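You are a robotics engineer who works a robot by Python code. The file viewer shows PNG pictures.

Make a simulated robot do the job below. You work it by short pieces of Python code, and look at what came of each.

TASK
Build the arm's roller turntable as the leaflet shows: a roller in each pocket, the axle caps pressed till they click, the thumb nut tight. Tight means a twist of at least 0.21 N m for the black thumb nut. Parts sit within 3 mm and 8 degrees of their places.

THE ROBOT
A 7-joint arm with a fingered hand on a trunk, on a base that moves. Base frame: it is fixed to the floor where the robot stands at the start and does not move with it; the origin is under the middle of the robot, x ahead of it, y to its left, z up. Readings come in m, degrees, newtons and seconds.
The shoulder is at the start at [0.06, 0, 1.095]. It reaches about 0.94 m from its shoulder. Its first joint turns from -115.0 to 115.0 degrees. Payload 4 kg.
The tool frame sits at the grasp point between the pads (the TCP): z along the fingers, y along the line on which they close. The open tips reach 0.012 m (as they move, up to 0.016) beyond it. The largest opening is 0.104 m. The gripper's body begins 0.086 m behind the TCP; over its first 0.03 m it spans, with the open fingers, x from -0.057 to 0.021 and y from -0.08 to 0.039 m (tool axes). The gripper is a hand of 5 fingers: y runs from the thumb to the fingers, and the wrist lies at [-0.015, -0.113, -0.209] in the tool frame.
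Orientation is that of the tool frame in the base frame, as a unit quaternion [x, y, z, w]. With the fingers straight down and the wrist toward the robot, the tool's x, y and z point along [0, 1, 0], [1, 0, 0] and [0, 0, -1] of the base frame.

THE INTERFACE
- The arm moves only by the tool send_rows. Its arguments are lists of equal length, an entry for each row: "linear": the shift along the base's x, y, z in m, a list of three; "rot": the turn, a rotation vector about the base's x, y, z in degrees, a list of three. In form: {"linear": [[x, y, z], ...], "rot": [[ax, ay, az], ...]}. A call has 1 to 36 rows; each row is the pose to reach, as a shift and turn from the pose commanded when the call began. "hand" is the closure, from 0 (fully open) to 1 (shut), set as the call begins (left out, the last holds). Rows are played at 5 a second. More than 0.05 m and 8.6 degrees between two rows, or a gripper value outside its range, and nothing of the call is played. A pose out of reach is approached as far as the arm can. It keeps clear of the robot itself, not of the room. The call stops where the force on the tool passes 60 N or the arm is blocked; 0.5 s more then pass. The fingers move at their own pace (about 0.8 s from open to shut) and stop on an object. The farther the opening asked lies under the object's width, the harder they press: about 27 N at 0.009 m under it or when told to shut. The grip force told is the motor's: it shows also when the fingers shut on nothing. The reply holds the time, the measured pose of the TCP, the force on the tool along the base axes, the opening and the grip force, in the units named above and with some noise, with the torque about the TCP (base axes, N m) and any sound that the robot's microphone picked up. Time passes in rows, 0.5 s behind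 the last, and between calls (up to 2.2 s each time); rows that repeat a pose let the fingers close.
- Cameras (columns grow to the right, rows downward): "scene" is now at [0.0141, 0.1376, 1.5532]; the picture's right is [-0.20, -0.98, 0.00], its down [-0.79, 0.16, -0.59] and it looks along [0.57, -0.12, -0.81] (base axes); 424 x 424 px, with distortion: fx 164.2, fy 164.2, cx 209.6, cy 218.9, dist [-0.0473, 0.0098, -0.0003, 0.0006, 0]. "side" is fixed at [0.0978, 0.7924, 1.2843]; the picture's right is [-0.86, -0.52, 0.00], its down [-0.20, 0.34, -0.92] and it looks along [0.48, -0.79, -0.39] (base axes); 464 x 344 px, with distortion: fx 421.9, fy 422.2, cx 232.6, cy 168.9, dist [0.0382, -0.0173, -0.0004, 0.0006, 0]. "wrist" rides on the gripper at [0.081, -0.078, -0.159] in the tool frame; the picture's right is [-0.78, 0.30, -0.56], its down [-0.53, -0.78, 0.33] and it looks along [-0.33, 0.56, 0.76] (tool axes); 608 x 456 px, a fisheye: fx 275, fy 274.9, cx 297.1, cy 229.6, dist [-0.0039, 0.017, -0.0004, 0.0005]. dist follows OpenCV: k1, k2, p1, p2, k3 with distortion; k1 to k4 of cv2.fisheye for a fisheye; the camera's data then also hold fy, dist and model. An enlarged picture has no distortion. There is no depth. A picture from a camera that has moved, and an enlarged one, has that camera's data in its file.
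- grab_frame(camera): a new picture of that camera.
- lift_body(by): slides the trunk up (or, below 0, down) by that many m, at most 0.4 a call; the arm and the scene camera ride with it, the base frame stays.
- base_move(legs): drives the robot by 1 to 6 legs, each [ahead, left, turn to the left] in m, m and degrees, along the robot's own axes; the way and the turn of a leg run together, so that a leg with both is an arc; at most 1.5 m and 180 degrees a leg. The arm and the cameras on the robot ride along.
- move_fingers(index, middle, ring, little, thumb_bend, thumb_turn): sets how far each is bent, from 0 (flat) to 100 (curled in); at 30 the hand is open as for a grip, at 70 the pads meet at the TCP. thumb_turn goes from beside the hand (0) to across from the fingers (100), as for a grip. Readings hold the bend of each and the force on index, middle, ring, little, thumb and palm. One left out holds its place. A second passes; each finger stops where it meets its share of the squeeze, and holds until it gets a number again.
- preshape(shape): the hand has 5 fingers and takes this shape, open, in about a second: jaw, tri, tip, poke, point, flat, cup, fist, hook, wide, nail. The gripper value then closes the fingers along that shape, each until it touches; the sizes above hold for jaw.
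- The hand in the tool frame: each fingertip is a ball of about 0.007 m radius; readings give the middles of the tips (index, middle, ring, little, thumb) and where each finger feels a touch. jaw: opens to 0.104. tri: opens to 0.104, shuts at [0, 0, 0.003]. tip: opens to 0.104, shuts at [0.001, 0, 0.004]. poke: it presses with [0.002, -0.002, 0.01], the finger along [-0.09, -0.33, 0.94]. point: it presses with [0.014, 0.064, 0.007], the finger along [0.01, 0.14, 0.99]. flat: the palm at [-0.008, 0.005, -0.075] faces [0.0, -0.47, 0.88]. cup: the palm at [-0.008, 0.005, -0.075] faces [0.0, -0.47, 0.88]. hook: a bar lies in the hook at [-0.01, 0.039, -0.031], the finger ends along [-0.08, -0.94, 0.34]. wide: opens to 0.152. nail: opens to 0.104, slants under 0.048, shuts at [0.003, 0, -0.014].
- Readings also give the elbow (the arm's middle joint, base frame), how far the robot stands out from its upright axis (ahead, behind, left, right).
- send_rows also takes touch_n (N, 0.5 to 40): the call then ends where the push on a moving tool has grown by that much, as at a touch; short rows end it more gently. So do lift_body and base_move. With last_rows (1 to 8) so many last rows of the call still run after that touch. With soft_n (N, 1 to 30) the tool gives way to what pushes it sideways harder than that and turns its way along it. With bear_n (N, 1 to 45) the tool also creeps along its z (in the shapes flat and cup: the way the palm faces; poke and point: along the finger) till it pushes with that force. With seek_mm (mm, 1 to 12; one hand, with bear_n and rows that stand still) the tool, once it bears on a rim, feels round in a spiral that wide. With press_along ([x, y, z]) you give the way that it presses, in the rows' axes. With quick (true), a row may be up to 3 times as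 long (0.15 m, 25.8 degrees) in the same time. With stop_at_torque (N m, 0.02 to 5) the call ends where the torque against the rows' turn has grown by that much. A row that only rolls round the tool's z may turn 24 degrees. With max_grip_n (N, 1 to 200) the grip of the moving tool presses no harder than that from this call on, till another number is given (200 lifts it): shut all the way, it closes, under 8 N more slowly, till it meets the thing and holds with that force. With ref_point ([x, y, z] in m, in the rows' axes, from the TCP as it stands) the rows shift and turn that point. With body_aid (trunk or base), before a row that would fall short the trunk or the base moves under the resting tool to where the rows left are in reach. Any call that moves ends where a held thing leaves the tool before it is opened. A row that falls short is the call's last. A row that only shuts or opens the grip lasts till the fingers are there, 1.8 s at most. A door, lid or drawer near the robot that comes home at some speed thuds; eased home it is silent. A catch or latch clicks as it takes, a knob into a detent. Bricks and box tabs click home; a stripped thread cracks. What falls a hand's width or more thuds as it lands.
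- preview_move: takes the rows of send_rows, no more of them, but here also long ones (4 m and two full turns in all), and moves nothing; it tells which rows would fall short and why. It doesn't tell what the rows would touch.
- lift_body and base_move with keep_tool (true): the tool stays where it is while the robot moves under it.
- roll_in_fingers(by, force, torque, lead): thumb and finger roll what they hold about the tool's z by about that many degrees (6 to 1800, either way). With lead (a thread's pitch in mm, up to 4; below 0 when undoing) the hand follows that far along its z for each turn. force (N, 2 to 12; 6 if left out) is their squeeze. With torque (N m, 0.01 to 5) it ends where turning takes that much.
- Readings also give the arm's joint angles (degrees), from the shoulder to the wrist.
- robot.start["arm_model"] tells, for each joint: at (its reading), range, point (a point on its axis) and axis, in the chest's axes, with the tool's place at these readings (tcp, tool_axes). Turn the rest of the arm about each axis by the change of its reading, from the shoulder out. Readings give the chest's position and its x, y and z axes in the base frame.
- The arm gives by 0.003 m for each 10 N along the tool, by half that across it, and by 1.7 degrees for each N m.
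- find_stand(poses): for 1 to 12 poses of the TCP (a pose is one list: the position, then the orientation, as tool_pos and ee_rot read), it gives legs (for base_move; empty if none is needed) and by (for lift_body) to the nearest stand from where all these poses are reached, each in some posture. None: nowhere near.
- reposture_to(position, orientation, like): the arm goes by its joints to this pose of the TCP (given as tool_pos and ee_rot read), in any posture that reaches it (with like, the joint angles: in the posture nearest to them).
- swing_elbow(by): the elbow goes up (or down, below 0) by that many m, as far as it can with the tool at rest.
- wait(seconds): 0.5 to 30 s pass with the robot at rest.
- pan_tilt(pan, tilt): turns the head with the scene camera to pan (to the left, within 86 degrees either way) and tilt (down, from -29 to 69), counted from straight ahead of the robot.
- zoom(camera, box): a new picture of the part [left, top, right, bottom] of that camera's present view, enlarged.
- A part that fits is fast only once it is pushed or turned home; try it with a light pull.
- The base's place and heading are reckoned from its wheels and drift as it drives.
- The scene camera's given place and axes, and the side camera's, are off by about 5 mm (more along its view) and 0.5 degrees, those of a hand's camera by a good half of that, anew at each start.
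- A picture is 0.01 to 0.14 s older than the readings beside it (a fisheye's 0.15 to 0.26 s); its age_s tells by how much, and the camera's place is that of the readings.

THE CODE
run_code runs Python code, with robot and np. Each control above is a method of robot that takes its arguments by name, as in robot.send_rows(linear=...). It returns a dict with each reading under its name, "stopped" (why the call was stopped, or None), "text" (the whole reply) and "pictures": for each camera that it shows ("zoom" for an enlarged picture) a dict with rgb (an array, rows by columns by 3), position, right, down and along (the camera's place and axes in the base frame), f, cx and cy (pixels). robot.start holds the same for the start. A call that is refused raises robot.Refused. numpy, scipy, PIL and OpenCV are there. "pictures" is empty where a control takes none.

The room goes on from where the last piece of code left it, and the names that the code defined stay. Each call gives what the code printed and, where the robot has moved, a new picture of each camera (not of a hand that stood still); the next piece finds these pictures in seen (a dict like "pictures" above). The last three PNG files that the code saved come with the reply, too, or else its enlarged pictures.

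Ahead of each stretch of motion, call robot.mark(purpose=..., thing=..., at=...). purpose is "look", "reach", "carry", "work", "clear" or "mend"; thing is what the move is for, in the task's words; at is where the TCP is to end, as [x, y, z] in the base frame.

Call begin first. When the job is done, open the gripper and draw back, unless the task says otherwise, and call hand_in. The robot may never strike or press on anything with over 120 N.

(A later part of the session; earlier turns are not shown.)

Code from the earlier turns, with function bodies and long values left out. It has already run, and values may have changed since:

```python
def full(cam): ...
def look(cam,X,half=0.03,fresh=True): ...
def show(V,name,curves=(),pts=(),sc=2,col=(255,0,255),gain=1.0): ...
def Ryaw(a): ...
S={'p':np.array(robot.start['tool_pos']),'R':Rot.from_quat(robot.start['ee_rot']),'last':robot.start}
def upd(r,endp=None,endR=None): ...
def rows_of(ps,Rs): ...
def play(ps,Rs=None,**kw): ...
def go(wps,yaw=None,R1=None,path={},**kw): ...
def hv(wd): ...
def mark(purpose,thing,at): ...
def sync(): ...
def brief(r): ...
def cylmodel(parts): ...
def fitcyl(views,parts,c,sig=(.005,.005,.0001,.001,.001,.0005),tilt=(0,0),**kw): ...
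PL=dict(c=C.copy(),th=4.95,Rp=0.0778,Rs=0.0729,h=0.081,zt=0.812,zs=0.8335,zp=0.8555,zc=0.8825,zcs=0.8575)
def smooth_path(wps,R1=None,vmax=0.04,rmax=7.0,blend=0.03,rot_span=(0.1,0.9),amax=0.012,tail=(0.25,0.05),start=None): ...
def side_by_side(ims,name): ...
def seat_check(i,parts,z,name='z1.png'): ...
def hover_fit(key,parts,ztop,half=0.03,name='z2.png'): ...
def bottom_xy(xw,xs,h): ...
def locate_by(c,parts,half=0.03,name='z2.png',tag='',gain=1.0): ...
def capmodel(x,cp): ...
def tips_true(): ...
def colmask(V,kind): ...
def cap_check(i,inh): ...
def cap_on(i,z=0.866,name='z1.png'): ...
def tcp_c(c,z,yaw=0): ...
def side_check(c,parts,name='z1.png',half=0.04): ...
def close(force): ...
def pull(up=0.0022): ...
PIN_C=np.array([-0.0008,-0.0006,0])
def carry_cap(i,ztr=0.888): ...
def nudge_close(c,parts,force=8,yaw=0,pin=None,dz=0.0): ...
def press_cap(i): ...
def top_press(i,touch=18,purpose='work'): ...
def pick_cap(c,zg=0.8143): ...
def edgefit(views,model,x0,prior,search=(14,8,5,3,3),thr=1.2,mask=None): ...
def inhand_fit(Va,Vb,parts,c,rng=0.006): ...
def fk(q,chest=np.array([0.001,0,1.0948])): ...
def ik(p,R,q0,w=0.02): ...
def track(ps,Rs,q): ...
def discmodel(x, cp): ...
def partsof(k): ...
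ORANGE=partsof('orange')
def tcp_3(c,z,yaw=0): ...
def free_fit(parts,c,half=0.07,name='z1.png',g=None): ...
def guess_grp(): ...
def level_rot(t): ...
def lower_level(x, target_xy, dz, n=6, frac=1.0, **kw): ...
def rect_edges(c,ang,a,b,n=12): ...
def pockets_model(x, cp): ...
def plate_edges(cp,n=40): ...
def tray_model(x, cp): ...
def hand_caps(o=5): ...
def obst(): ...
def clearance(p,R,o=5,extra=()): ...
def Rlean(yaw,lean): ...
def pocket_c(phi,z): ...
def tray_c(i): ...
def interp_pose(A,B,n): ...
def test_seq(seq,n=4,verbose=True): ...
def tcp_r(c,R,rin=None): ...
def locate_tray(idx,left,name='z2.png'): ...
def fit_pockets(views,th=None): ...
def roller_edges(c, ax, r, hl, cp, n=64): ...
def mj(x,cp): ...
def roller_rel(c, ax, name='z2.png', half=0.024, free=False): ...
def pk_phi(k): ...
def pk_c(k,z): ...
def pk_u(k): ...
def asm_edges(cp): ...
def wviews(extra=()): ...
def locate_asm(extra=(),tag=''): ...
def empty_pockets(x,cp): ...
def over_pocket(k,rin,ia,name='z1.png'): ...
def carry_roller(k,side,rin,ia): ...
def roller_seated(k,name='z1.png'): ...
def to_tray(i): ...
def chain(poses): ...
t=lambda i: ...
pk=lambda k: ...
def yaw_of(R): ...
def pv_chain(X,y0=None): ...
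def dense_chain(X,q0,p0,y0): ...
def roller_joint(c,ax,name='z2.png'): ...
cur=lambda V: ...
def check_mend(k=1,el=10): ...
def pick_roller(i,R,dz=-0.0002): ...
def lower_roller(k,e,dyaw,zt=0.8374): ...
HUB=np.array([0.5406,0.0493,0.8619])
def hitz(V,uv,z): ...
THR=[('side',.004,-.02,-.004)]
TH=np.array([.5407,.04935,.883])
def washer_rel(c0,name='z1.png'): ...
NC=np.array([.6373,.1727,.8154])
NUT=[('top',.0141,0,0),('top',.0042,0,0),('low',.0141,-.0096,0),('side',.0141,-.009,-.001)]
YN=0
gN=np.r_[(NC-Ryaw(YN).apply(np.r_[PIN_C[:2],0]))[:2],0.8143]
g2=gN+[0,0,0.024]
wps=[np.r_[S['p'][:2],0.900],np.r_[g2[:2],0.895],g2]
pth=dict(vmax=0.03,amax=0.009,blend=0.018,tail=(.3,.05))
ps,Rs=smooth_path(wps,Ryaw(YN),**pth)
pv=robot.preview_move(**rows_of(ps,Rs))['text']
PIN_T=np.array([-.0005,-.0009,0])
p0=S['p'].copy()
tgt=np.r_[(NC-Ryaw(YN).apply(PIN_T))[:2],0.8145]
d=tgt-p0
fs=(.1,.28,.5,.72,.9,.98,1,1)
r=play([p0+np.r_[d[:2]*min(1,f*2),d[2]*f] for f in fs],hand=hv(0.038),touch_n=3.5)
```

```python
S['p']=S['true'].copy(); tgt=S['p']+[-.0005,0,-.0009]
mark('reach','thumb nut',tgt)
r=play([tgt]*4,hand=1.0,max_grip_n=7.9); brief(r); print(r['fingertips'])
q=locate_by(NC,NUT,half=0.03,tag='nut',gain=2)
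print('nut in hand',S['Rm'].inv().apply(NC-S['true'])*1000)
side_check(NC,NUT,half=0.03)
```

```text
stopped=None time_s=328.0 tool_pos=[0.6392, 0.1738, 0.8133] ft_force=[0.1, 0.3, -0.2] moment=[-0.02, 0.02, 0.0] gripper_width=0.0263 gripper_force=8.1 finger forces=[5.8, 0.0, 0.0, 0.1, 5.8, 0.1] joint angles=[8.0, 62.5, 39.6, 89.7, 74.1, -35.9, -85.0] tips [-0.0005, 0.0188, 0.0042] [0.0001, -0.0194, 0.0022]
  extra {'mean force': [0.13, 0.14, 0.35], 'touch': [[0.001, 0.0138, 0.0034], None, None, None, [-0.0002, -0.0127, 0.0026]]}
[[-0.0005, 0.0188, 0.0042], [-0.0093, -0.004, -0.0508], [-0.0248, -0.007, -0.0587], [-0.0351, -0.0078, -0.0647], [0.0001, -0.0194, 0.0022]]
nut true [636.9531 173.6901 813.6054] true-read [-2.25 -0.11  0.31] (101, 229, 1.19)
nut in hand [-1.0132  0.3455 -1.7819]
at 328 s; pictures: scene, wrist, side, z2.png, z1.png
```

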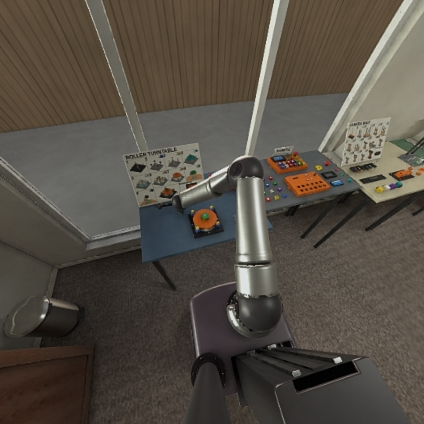

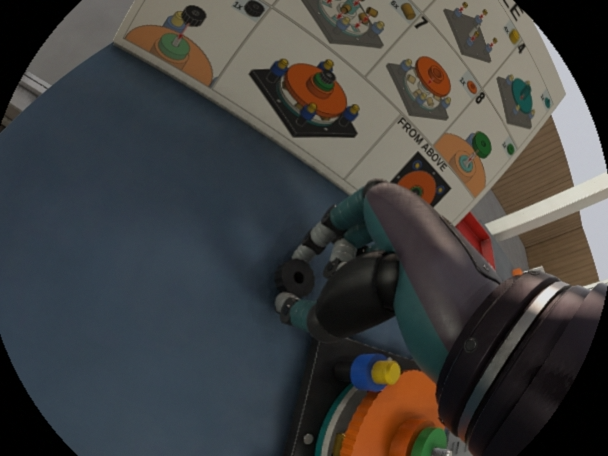

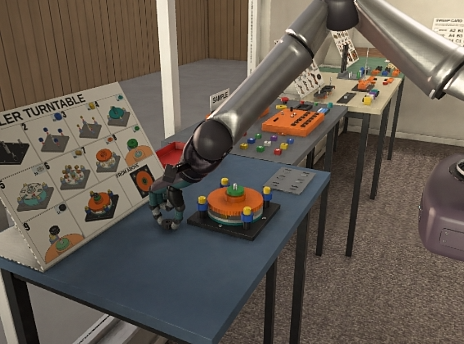

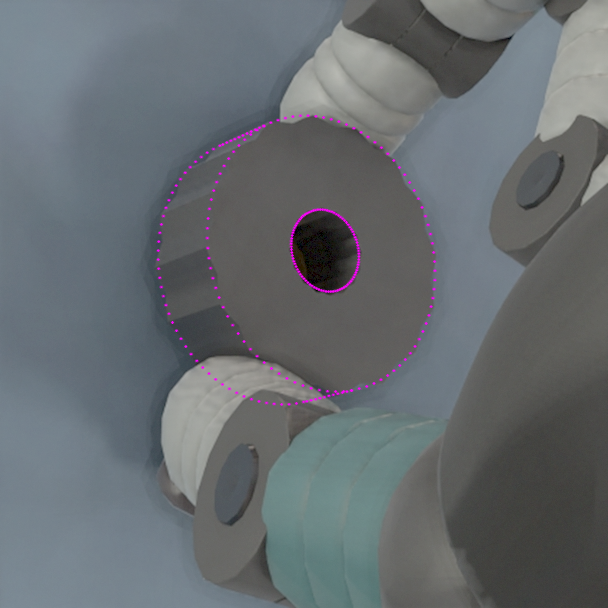

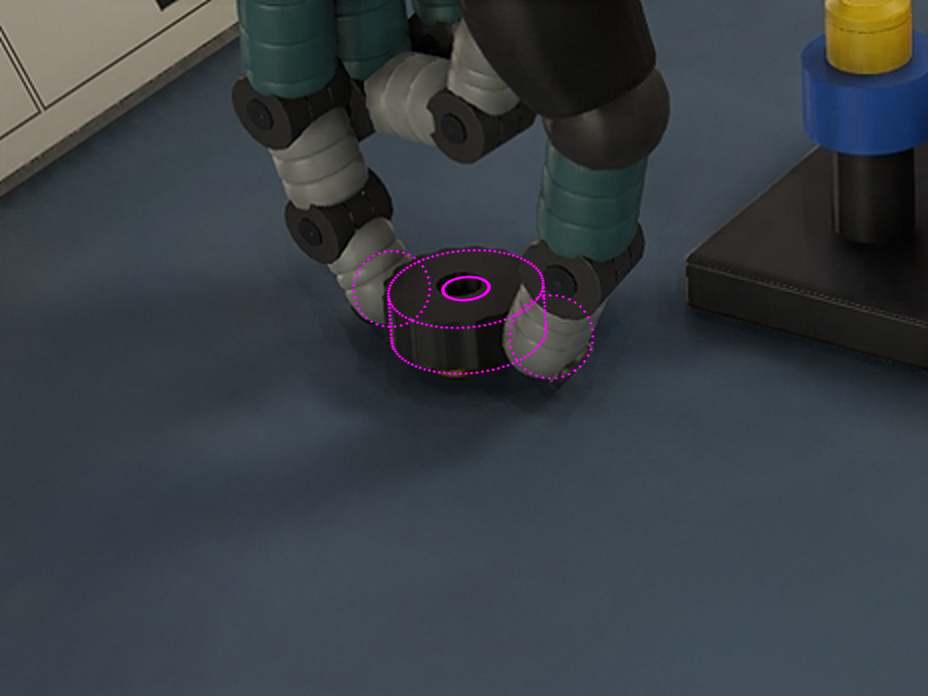

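```python
S['p']=np.array(S['last']['tool_pos'])+[-.0015,-.0005,.0006]; NIN=np.array([-.0008,-.0003,-.0016])
tgt=np.r_[TH[:2],0.887+0.0154]-Ryaw(YN).apply(NIN)
wps=[np.r_[S['p'][:2],0.905],np.r_[tgt[:2]+[.006,.008],0.918],tgt]; pth=dict(vmax=0.026,amax=0.009,blend=0.025,tail=(.45,.2,.06,0,0))
ps,Rs=smooth_path(wps,Ryaw(YN),**pth)
for p in ps: print('%.3f:%.3f'%(np.linalg.norm(p[:2]-TH[:2]),p[2]-.0138),end=' ')
pv=robot.preview_move(**rows_of(ps,Rs))['text']; print(pv); assert pv.startswith('every')
mark('carry','thumb nut',tgt-[0,0,.005])
r=play(ps,Rs); brief(r); print(r['fingertips'])
NUT=[('top',.0140,0,0),('top',.0042,0,0),('low',.0140,-.0096,0),('side',.0141,-.009,-.001)]
def nut_rel(c0,name='z1.png',tilt=(0,0)):
    sync(); full('wrist'); Vc=look('wrist',np.r_[PL['c'],.85],0.075,fresh=False); g=locate_asm([Vc],tag='nut')
    Va=look('wrist',c0-[0,0,.005],0.024,fresh=False); Va.grp=g; Vb=look('side',c0-[0,0,.012],0.02)
    for n_,V in (('wrist',Va),('side',Vb)):
        x,q=fitcyl([V],NUT,c0,tilt=tilt,sig=(.003,.003,.00001,.04,.04,.0001),search=(14,8,5,4,4)); print(n_,(x[:3]*1000).round(2),np.degrees(x[3:5]).round(2),q)
    xj,q=fitcyl([Va,Vb],NUT,c0,tilt=tilt,sig=(.003,.003,.003,.04,.04,.0001),search=(14,8,5,4,4)); print('joint',(xj[:3]*1000).round(2),np.degrees(xj[3:5]).round(2),q,'to go',((TH-xj[:3])*1000).round(2)[:2],'in hand',(S['Rt'].inv().apply(xj[:3]-S['true'])*1000).round(2))
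    side_by_side([show(Va,None,curves=[cylmodel(NUT)(xj,Va.pose()[1])[0]],gain=1.6,sc=1),show(Vb,None,curves=[cylmodel(NUT)(xj,Vb.pose()[1])[0],cylmodel(THR)(np.r_[TH,0,0,0],Vb.pose()[1])[0]],gain=1.5,sc=2)],name)
    S['Va'],S['Vb']=Va,Vb
    return xj
xj=nut_rel(np.r_[TH[:2],0.9024])
```

```text
0.157:0.808 0.157:0.825 0.157:0.849 0.157:0.872 0.144:0.891 0.120:0.894 0.097:0.897 0.073:0.899 0.049:0.901 0.026:0.902 0.010:0.897 0.004:0.892 0.002:0.889 0.001:0.887 0.001:0.887 0.001:0.887 0.001:0.887 every row is in reach
fingertips at the last pose, as now bent (base frame): [[0.562, 0.051, 0.896], [0.539, 0.042, 0.951], [0.536, 0.026, 0.959], [0.535, 0.015, 0.965], [0.524, 0.051, 0.897]]
stopped=None time_s=331.5 tool_pos=[0.5419, 0.0496, 0.8992] ft_force=[0.3, -0.2, -0.5] moment=[-0.02, 0.02, 0.01] gripper_width=0.0255 gripper_force=7.5 finger forces=[6.4, 0.0, 0.0, 0.0, 6.3, 0.0] joint angles=[31.1, 39.2, 44.6, 116.1, 74.5, -25.6, -85.4] tips [0.0001, 0.0172, 0.003] [-0.0012, -0.0187, 0.0032]
  extra {'mean force': [0.19, -0.08, 0.08], 'touch': [[0.001, 0.0145, 0.0031], None, None, None, [-0.0011, -0.0142, 0.0032]]}
[[0.0001, 0.0172, 0.003], [-0.0087, -0.0025, -0.0582], [-0.0245, -0.0033, -0.0646], [-0.0374, -0.0044, -0.0692], [-0.0012, -0.0187, 0.0032]]
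nut 5 (584, 707, 0.32) true [541.72  49.42 900.12] true-read [-0.18 -0.18  0.92] rot [ 0.03 -0.15 -0.01]
wrist [541.38  48.18 902.4 ] [-1.3  -0.89] (123, 240, 0.98)
side [541.    48.72 902.4 ] [-0.69  0.16] (217, 240, 0.25)
joint [541.61  47.97 901.99] [-0.88 -0.53] (324, 475, 0.56) to go [-0.91  1.38] in hand [-1.47 -0.12 -1.86]
at 332 s; pictures: scene, wrist, side, z1.png
```

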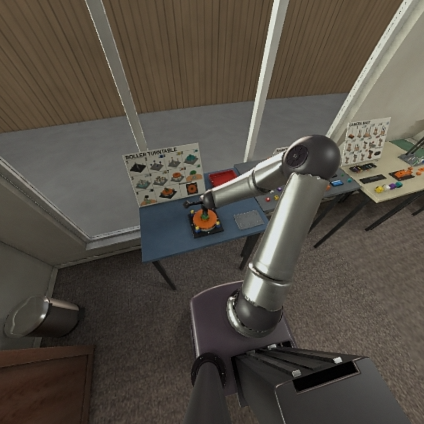

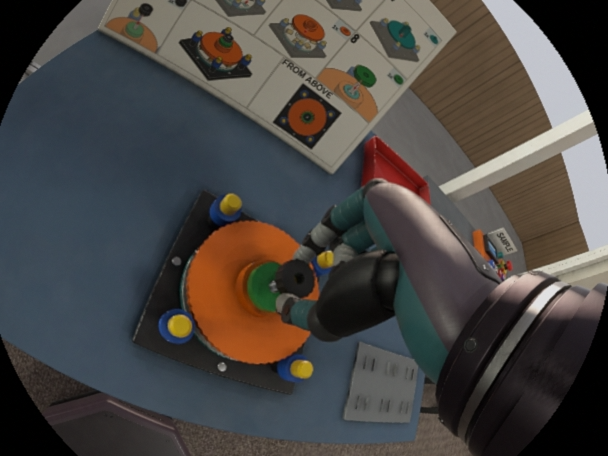

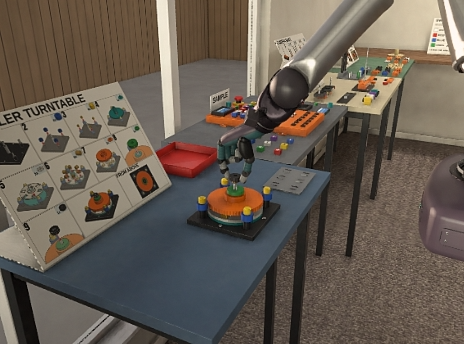

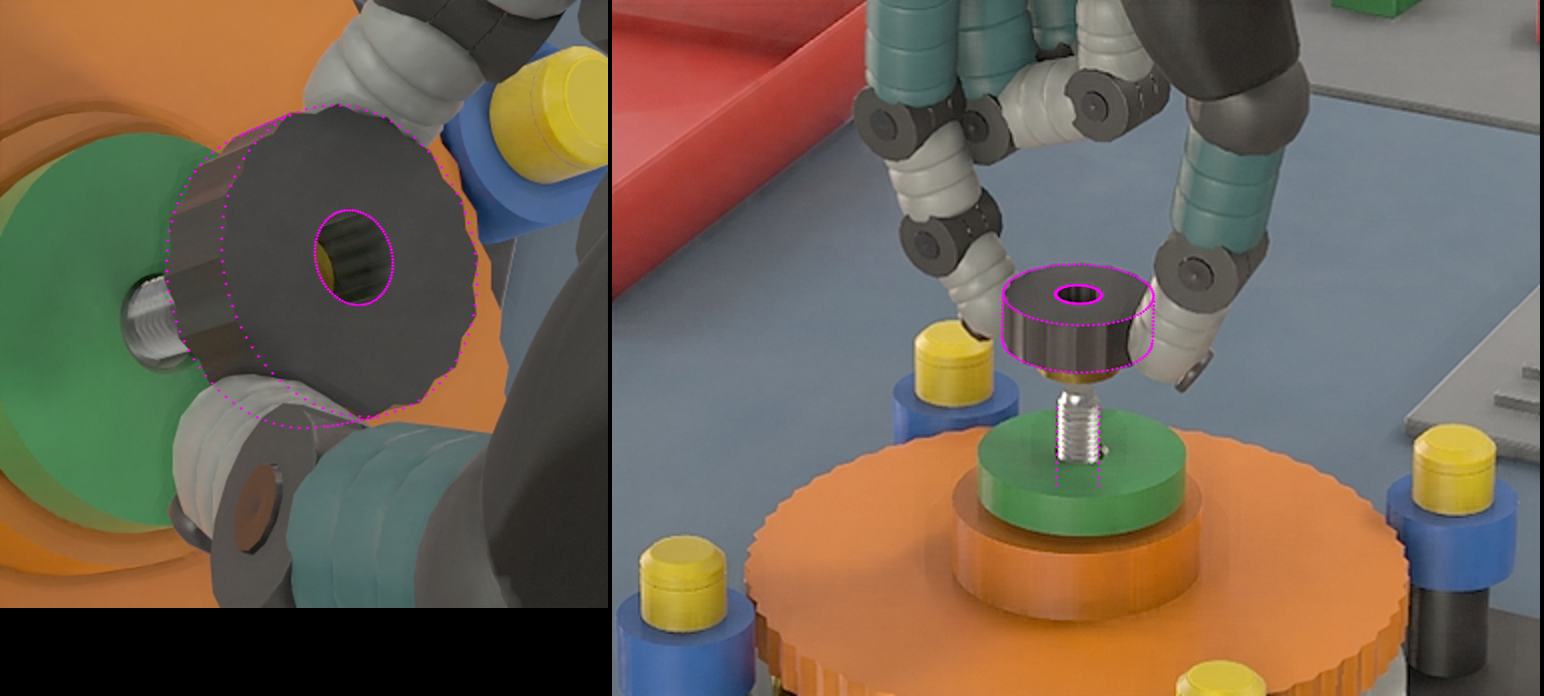

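```python
S['p']=S['true'].copy(); p0=S['p'].copy(); d=np.array([-.0008,.0012,0])
mark('carry','thumb nut',p0+d-[0,0,.005])
r=play([p0+d*.6-[0,0,.0006],p0+d-[0,0,.0016],p0+d-[0,0,.0022],p0+d-[0,0,.0022],p0+d-[0,0,.0022]],touch_n=2.5); brief(r)
xj=nut_rel(xj[:3]+d-[0,0,.0022])
print('bottom to go',(TH-(xj[:3]-np.r_[xj[3:5],1]*.0154))*1000)
```

```text
stopped=None time_s=332.7 tool_pos=[0.5419, 0.0518, 0.8971] ft_force=[-0.2, -0.1, 0.3] moment=[0.03, 0.0, -0.02] gripper_width=0.0255 gripper_force=8.2 finger forces=[6.4, 0.0, 0.0, 0.0, 6.3, 0.0] joint angles=[30.8, 39.7, 44.7, 116.2, 73.5, -26.1, -84.2] tips [0.0001, 0.0172, 0.003] [-0.0012, -0.0187, 0.0032]
  extra {'mean force': [-0.03, -0.28, -0.14], 'touch': [[0.0012, 0.0138, 0.0034], None, None, None, [-0.0004, -0.0131, 0.0024]]}
nut 5 (563, 670, 0.3) true [540.99  51.7  897.63] true-read [-0.91 -0.1   0.53] rot [-0.08  0.03  0.02]
wrist [540.73  50.4  899.79] [-1.48 -0.84] (116, 240, 1.11)
side [540.23  50.88 899.79] [-0.63 -0.08] (213, 241, 0.28)
joint [540.95  50.19 899.39] [-0.87 -0.6 ] (313, 479, 0.66) to go [-0.25 -0.84] in hand [-1.53 -0.05 -1.74]
bottom to go [-0.4816 -1.0053 -0.9875]
at 333 s; pictures: scene, wrist, side, z1.png
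```

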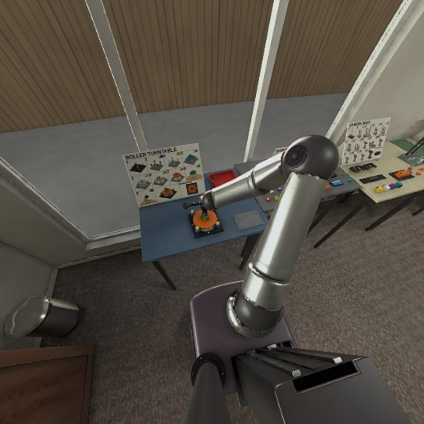

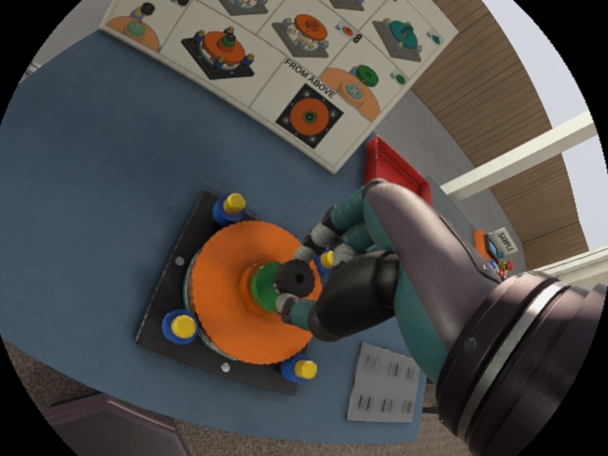

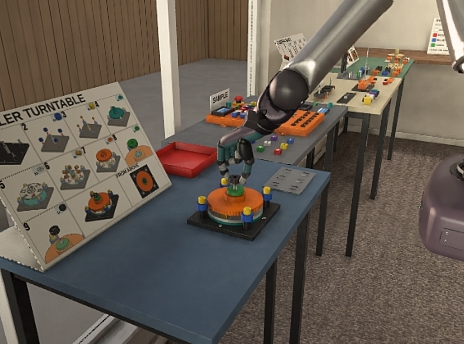

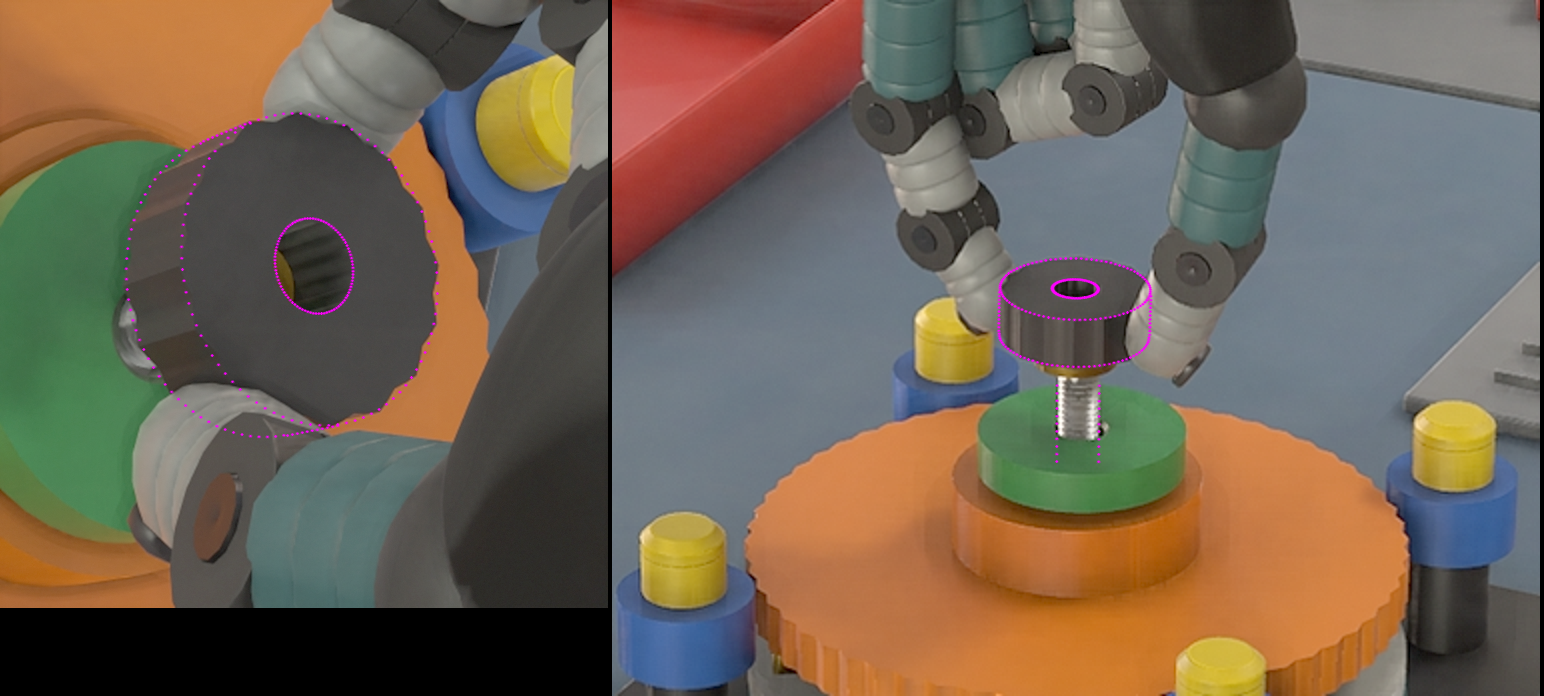

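```python
S['p']=S['true'].copy(); p0=S['p'].copy(); d=np.array([-.0003,-.0009,0]); z_read=S['last']['tool_pos'][2]
mark('carry','thumb nut',p0+d-[0,0,.003])
zs=[0,.0004,.001,.0018,.0026,.0034,.0042,.005,.006,.007]
r=play([p0+d-[0,0,z] for z in zs],touch_n=2.5); brief(r); drop=z_read-r['tool_pos'][2]; print(drop); print(r['text'][-300:])
xj=nut_rel(xj[:3]+d-[0,0,drop])
print('bottom to go',(TH-(xj[:3]-np.r_[xj[3:5],1]*.0154))*1000)
```

```text
stopped=None time_s=335.0 tool_pos=[0.5405, 0.0513, 0.8913] ft_force=[0.3, 0.4, -0.2] moment=[0.03, 0.01, 0.0] gripper_width=0.0267 gripper_force=8.0 finger forces=[6.3, 0.0, 0.0, 0.1, 6.4, 0.0] joint angles=[30.8, 40.6, 44.5, 116.4, 71.3, -26.4, -82.5] tips [-0.0004, 0.0187, 0.0026] [0.0004, -0.0195, 0.0019]
  extra {'touch': [[0.0003, 0.0138, 0.0033], None, None, None, [-0.0009, -0.0129, 0.0033]]}
0.005800000000000027
of: [340.0, -220.0]
trunk travel left (down, up): [-0.679, 0.311]
robot x, y, heading: [-0.0023, -0.0024, -0.2]
stands out: [0.587, 0.276, 0.276, 0.276]
chest position: [0.002, 0.0004, 1.0987]
chest axes: [[1.0, 0.0, -0.0015], [0.0, 1.0, -0.0004], [0.0015, 0.0004, 1.0]]
head pan, tilt: [-11.7, 54.1]
nut 5 (563, 678, 0.34) true [540.34  50.79 892.25] true-read [-0.16 -0.51  0.95] rot [-0.17 -0.14  0.1 ]
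wrist [541.31  49.3  893.59] [ 0.42 -0.53] (106, 241, 1.2)
side [541.16  48.97 893.59] [0.57 0.56] (217, 243, 0.3)
joint [541.12  49.34 893.77] [ 0.02 -0.16] (293, 483, 0.77) to go [-0.42  0.01] in hand [-1.48  0.77 -1.51]
bottom to go [-0.4145 -0.0293  4.6288]
at 335 s; pictures: scene, wrist, side, z1.png
```

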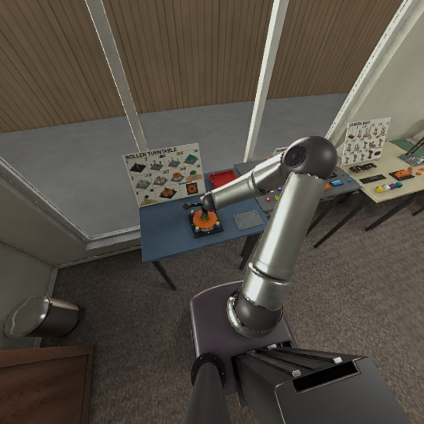

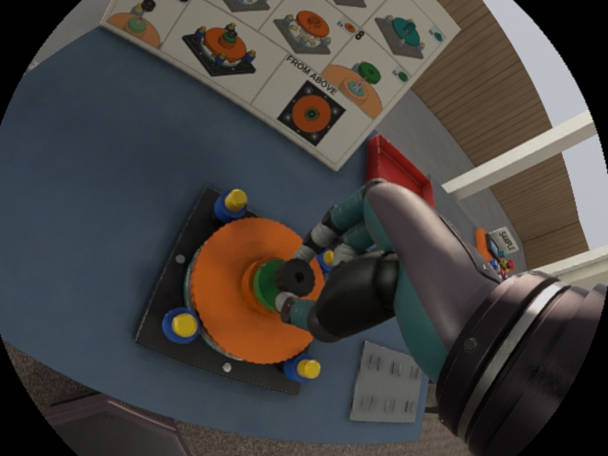

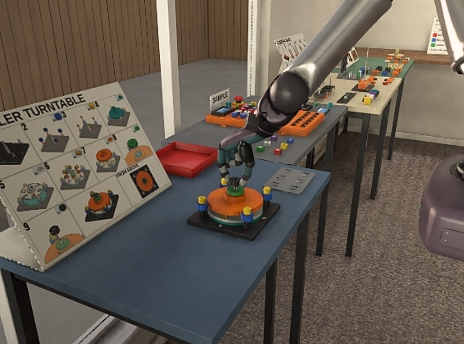

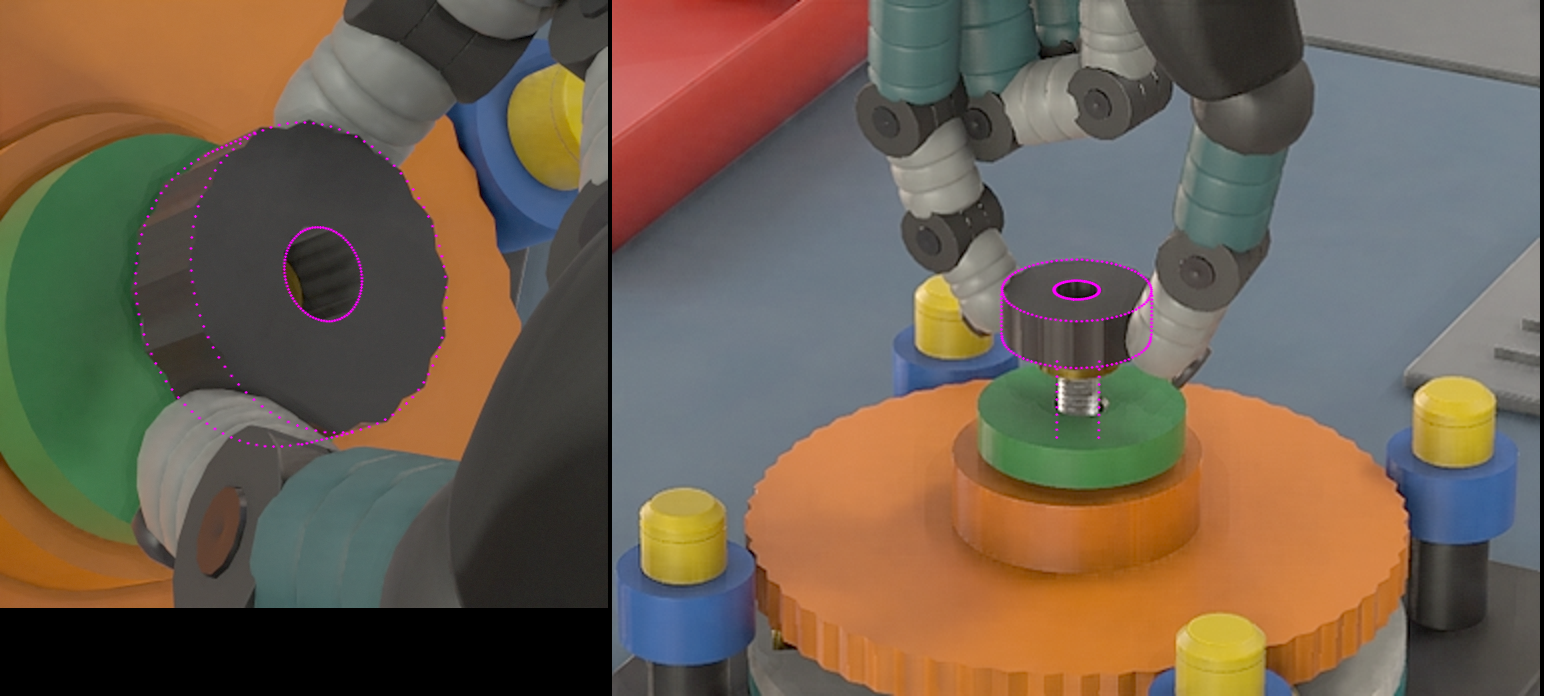

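```python
S['p']=S['true'].copy(); p0=S['p'].copy(); d=np.array([0,-.0002,0]); z_read=S['last']['tool_pos'][2]
mark('carry','thumb nut',p0+d-[0,0,.004])
zs=np.arange(1,12)*0.0008
r=play([p0+d-[0,0,z] for z in zs],touch_n=2.5); brief(r); drop=z_read-r['tool_pos'][2]; print(drop)
xj=nut_rel(xj[:3]+d-[0,0,drop])
print('bottom to go',(TH-(xj[:3]-np.r_[xj[3:5],1]*.0154))*1000)
```

```text
stopped=stopped in row 8: the force on the tool changed by as much as was asked; the commanded pose now lies on the row's line, as far along as the tool got time_s=337.1 tool_pos=[0.5404, 0.0493, 0.887] ft_force=[-0.5, 1.0, 0.9] moment=[0.01, 0.01, -0.06] gripper_width=0.0262 gripper_force=7.9 finger forces=[6.2, 0.0, 0.1, 0.0, 6.6, 0.1] joint angles=[30.8, 41.3, 44.3, 116.4, 69.8, -26.7, -81.5] tips [0.0007, 0.0187, 0.0043] [0.0006, -0.0193, 0.0028]
  extra {'touch': [[0.0009, 0.0141, 0.0035], None, None, None, [0.0001, -0.0136, 0.003]], 'stopped in row 8': "the force on the tool changed by as much as was asked; the commanded pose now lies on the row's line, as far along as the tool got"}
0.0042999999999999705
nut 5 (562, 692, 0.34) true [540.49  50.11 887.5 ] true-read [0.09 0.81 0.5 ] rot [-0.08 -0.03  0.03]
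wrist [540.92  49.2  889.47] [-0.48 -0.85] (106, 239, 1.19)
side [541.05  48.84 889.47] [-0.07  0.44] (202, 245, 0.31)
joint [540.74  49.4  889.8 ] [-0.22 -0.57] (285, 479, 0.76) to go [-0.04 -0.05] in hand [-0.74  0.24 -2.29]
bottom to go [-0.0992 -0.2006  8.604 ]
at 337 s; pictures: scene, wrist, side, z1.png
```

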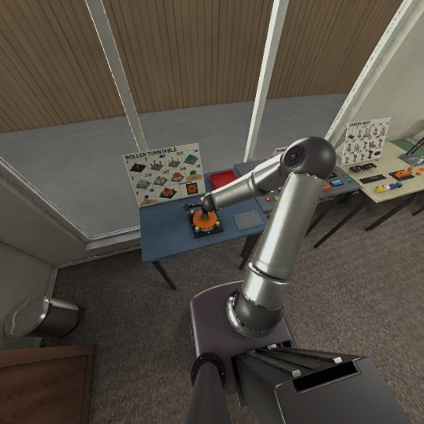

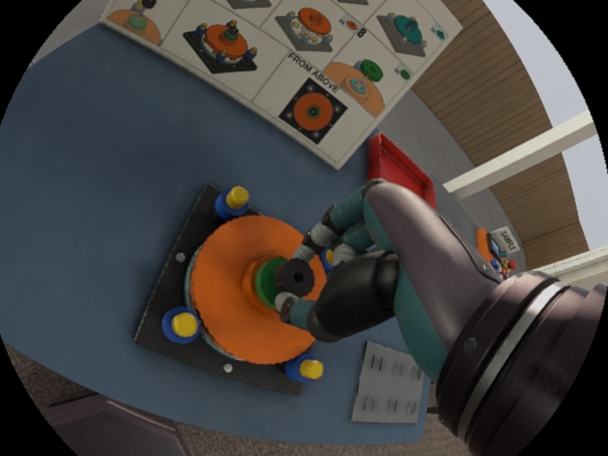

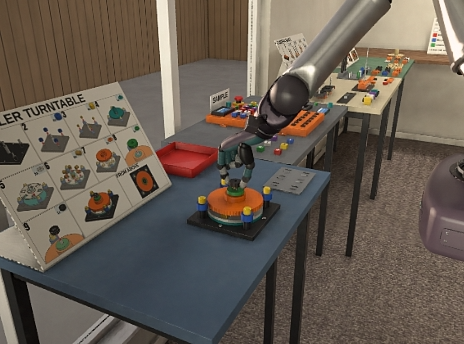

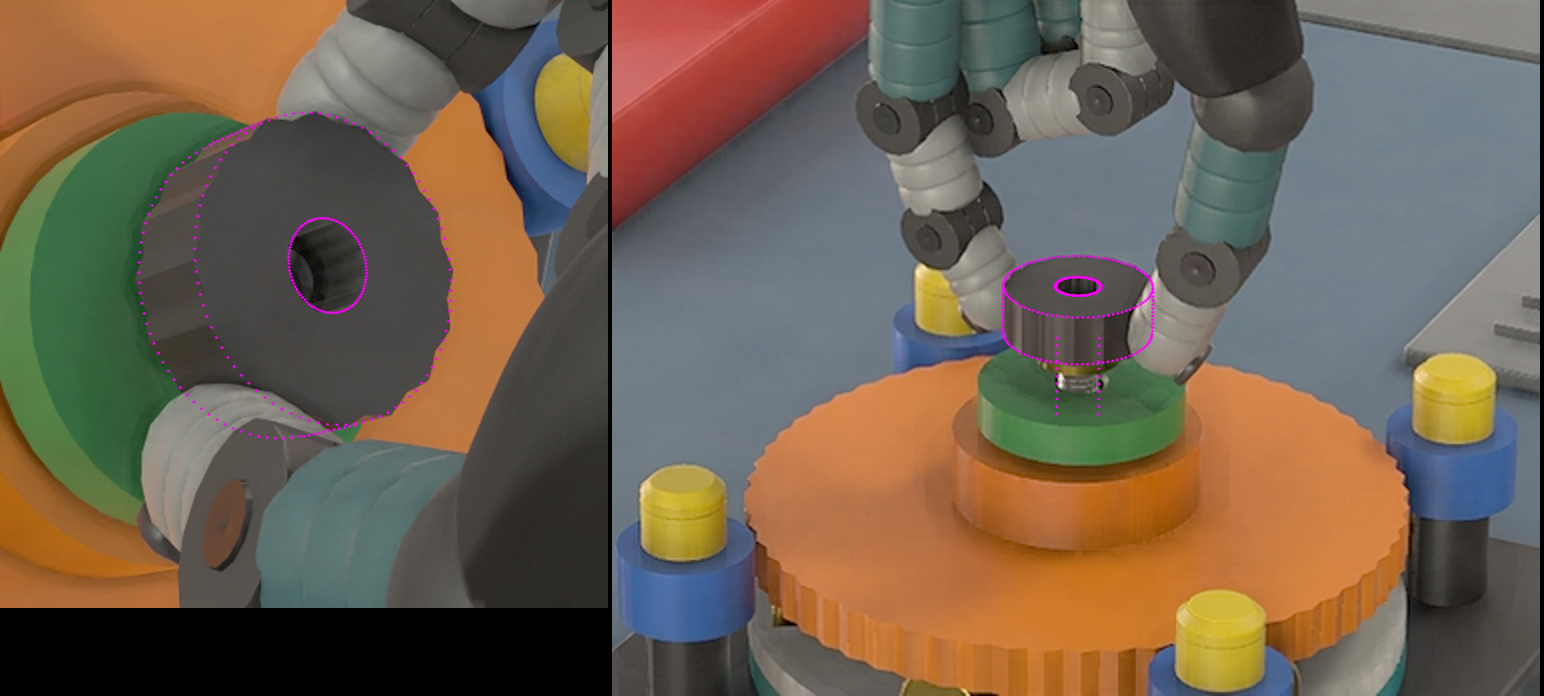

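```python
ztop=[xj[2]]
mark('work','thumb nut',S['true']-[0,0,.0044])
r=robot.roll_in_fingers(by=360,force=6,torque=0.28,lead=1.25); upd(r); print(r['text'])
xj=nut_rel(xj[:3]-[0,0,.00125]); ztop.append(xj[2]); print(np.array(ztop)*1000)
```

```text
time_s: 357.6
tool_pos: [0.543, 0.0501, 0.8856]
ee_rot: [0.705, 0.709, -0.004, 0.001]
ft_force: [-0.4, 0.1, 0.7]
moment: [0.04, 0.03, -0.01]
gripper_width: 0.0289
gripper_force: 0.0
shape: tip
bend: [59.0, 95.0, 97.0, 99.0, 63.0, 100.0]
finger forces: [0.0, 0.0, 0.0, 0.1, 0.0, 0.1]
fingertips: [[0.0091, 0.021, 0.0041], [-0.0096, -0.0029, -0.0502], [-0.0251, -0.0049, -0.0585], [-0.038, -0.0055, -0.0649], [-0.0084, -0.021, 0.0029]]
joint angles: [30.7, 41.7, 44.2, 116.3, 69.3, -26.9, -81.1]
elbow: [0.261, -0.1198, 1.3619]
trunk travel left (down, up): [-0.68, 0.31]
robot x, y, heading: [-0.0023, -0.0024, -0.2]
stands out: [0.59, 0.276, 0.276, 0.276]
chest position: [0.002, 0.0004, 1.0987]
chest axes: [[1.0, 0.0001, -0.0015], [-0.0001, 1.0, -0.0004], [0.0015, 0.0004, 1.0]]
head pan, tilt: [-11.7, 54.1]
fingers rolled: 362.0
strokes: 10
nut 5 (580, 738, 0.32) true [540.7   50.6  885.78] true-read [-2.3   0.5   0.18] rot [-0.17  0.   -0.08]
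wrist [540.42  49.68 888.55] [ 0.37 -0.94] (106, 241, 1.23)
side [539.93  50.28 888.55] [ 0.05 -0.17] (226, 247, 0.2)
joint [540.64  49.39 888.05] [ 0.15 -0.56] (324, 488, 0.52) to go [ 0.06 -0.04] in hand [-1.24 -0.07 -2.25]
[889.796  888.0461]
at 358 s; pictures: scene, wrist, side, z1.png
```

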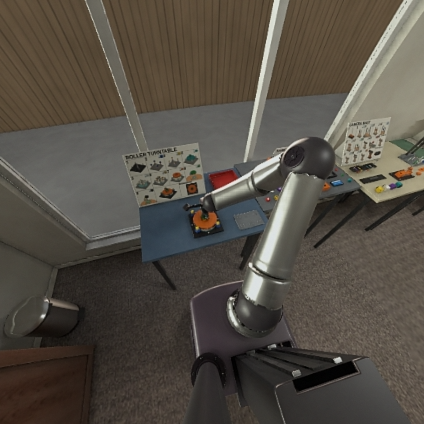

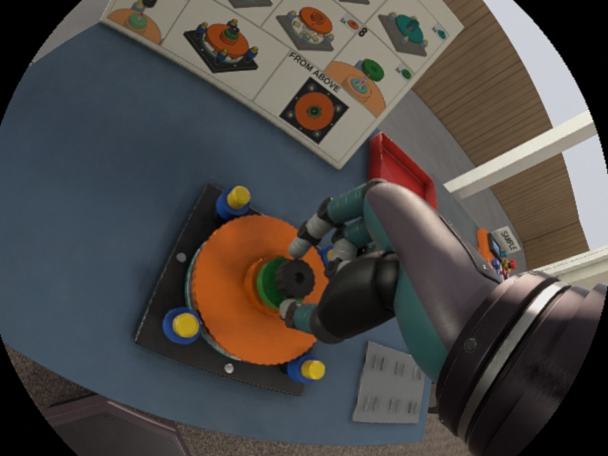

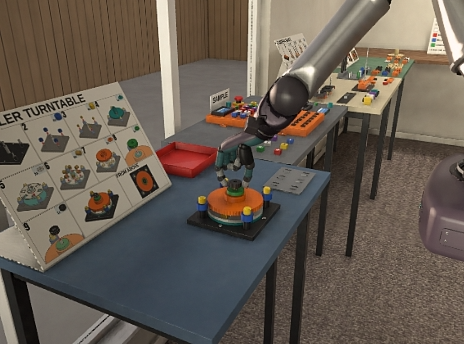

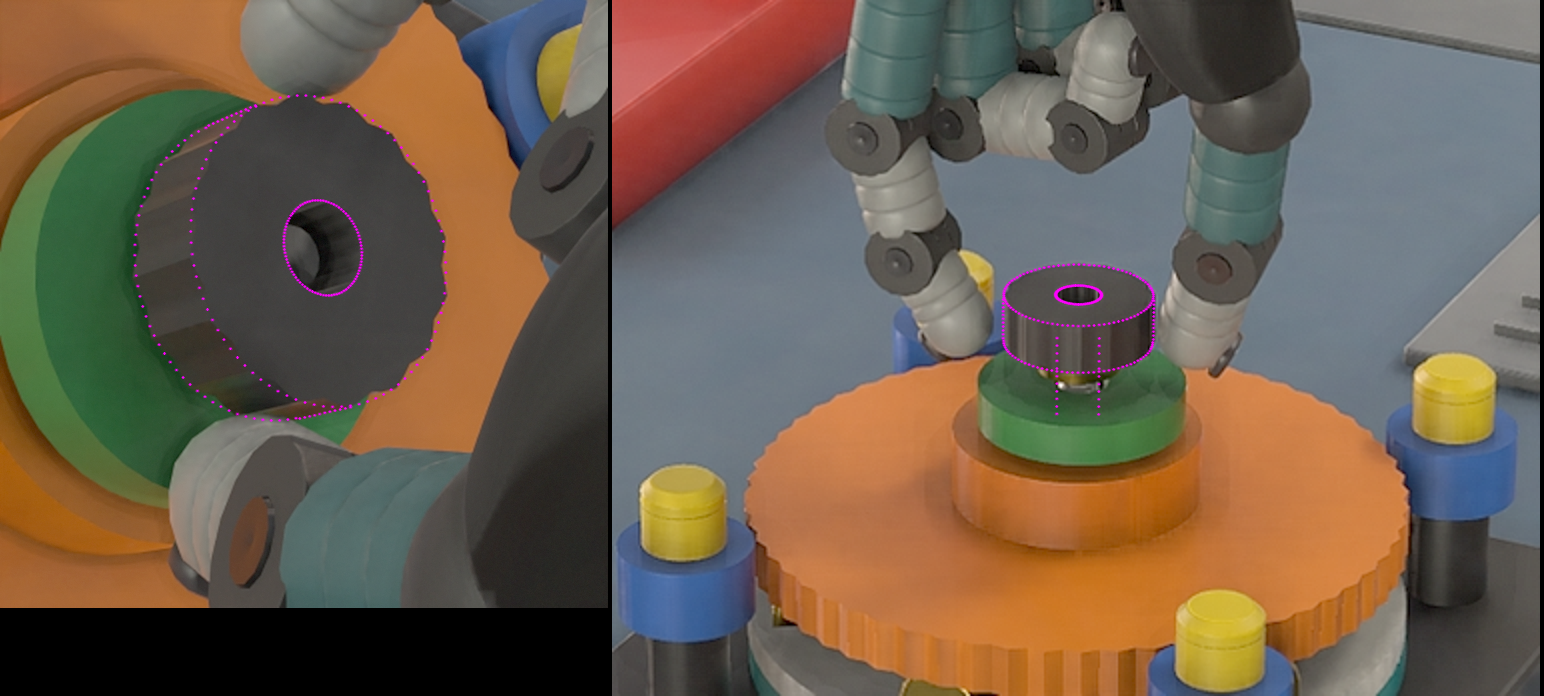

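```python
mark('work','thumb nut',S['true']-[0,0,.0027])
r=robot.roll_in_fingers(by=900,force=6,torque=0.28,lead=1.5); upd(r); print(r['text'])
xj=nut_rel(np.r_[TH[:2],0.8856]); ztop.append(xj[2]); print(np.array(ztop)*1000)
```

```text
time_s: 412.6
tool_pos: [0.5312, 0.0693, 0.8837]
ee_rot: [-0.512, 0.859, -0.004, -0.001]
ft_force: [-1.1, 0.1, 1.0]
mean force: [-0.13, 0.75, -0.18]
moment: [-0.02, -0.03, -0.04]
gripper_width: 0.0001
gripper_force: 9.1
shape: tip
bend: [71.0, 100.0, 100.0, 100.0, 70.0, 100.0]
finger forces: [0.0, 0.0, 0.1, 0.0, 0.0, 0.0]
fingertips: [[0.0026, 0.0018, 0.0026], [-0.0088, -0.0016, -0.0588], [-0.0245, -0.0056, -0.0656], [-0.0363, -0.0063, -0.07], [-0.0052, -0.0058, 0.0024]]
joint angles: [23.6, 67.5, 52.2, 69.2, 157.8, -88.6, 51.5]
elbow: [0.3539, -0.1289, 1.2349]
trunk travel left (down, up): [-0.68, 0.31]
robot x, y, heading: [-0.0023, -0.0024, -0.2]
stands out: [0.699, 0.276, 0.276, 0.276]
chest position: [0.0025, 0.0005, 1.0989]
chest axes: [[1.0, 0.0, -0.002], [0.0, 1.0, -0.0004], [0.002, 0.0004, 1.0]]
head pan, tilt: [-11.7, 54.1]
fingers rolled: 850.0
strokes: 19
stopped: the grip shut on nothing
nut 5 (670, 812, 0.3) true [529.51  67.19 884.59] true-read [-1.69 -2.11  0.89] rot [ 0.1  -0.03  0.04]
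wrist [540.55  48.99 885.6 ] [-3.22 -0.36] (92, 234, 1.36)
side [540.98  50.04 885.6 ] [2.62 1.37] (123, 221, 0.86)
joint [540.57  49.15 885.36] [-2.64  0.8 ] (191, 459, 1.24) to go [0.13 0.2 ] in hand [ 10.62 -18.3   -0.68]
[889.796  888.0461 885.3565]
at 413 s; pictures: scene, wrist, side, z1.png
```

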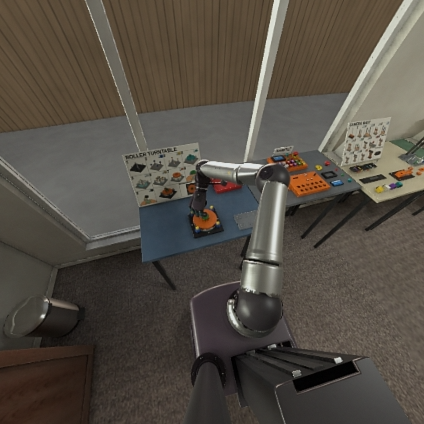

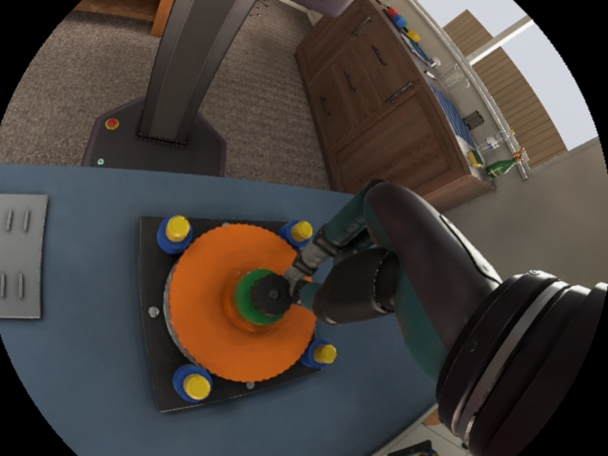

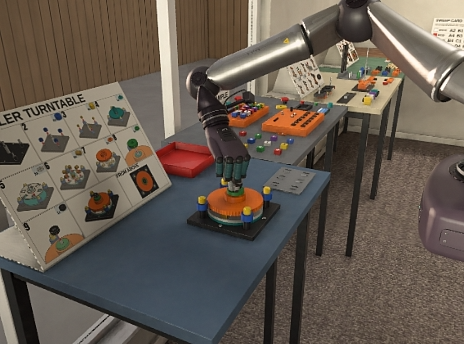

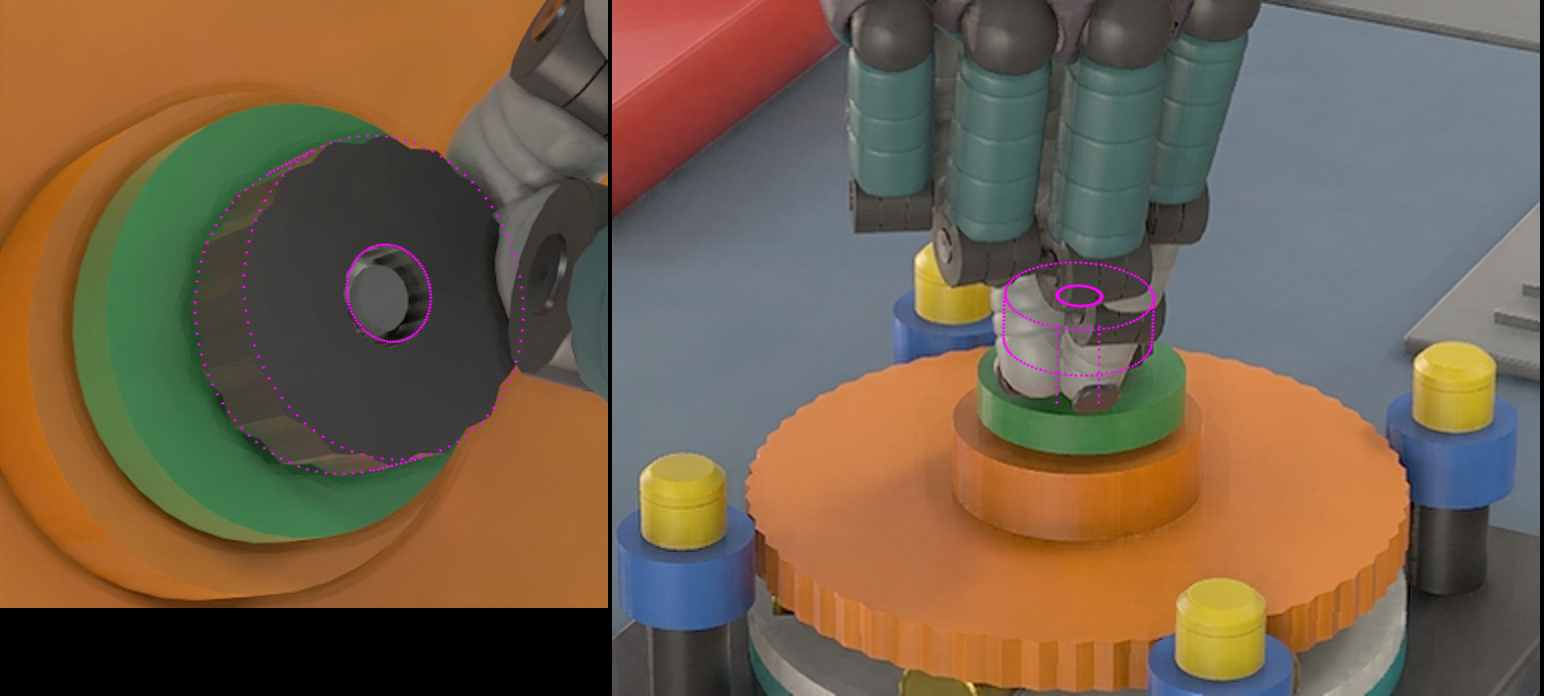

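```python
print(yaw_of(S['R']),yaw_of(S['Rm']),yaw_of(S['Rt']),S['Rt'].apply([0,0,1]))
Vb=look('side',np.r_[PL['c'],.84],0.08); xs,q=fitcyl([Vb],ORANGE,np.r_[HUB[:2],.860],sig=(.0004,.0004,.002,.03,.03,.000001),search=(8,5,3,3)); print('platter',xs*1000,q)
Vw=look('wrist',np.r_[PL['c'],.85],0.09,fresh=False)
side_by_side([show(Vw,None,sc=1,gain=1.3),show(Vb,None,sc=2)],'z1.png')
print(tips_true())
```

```text
-1.2722218725854067e-14 151.61481645306284 151.6538951130939 [ 0.0045 -0.0022 -1.    ]
platter [540.7162  49.4132 859.6123  -0.0574   0.1473  -0.    ] (284, 370, 0.38)
[[0.5271 0.0665 0.882 ]
 [0.5353 0.0751 0.9434]
 [0.5462 0.087  0.9502]
 [0.5524 0.0971 0.9546]
 [0.5375 0.0698 0.8822]]
at 413 s; pictures: z1.png
```

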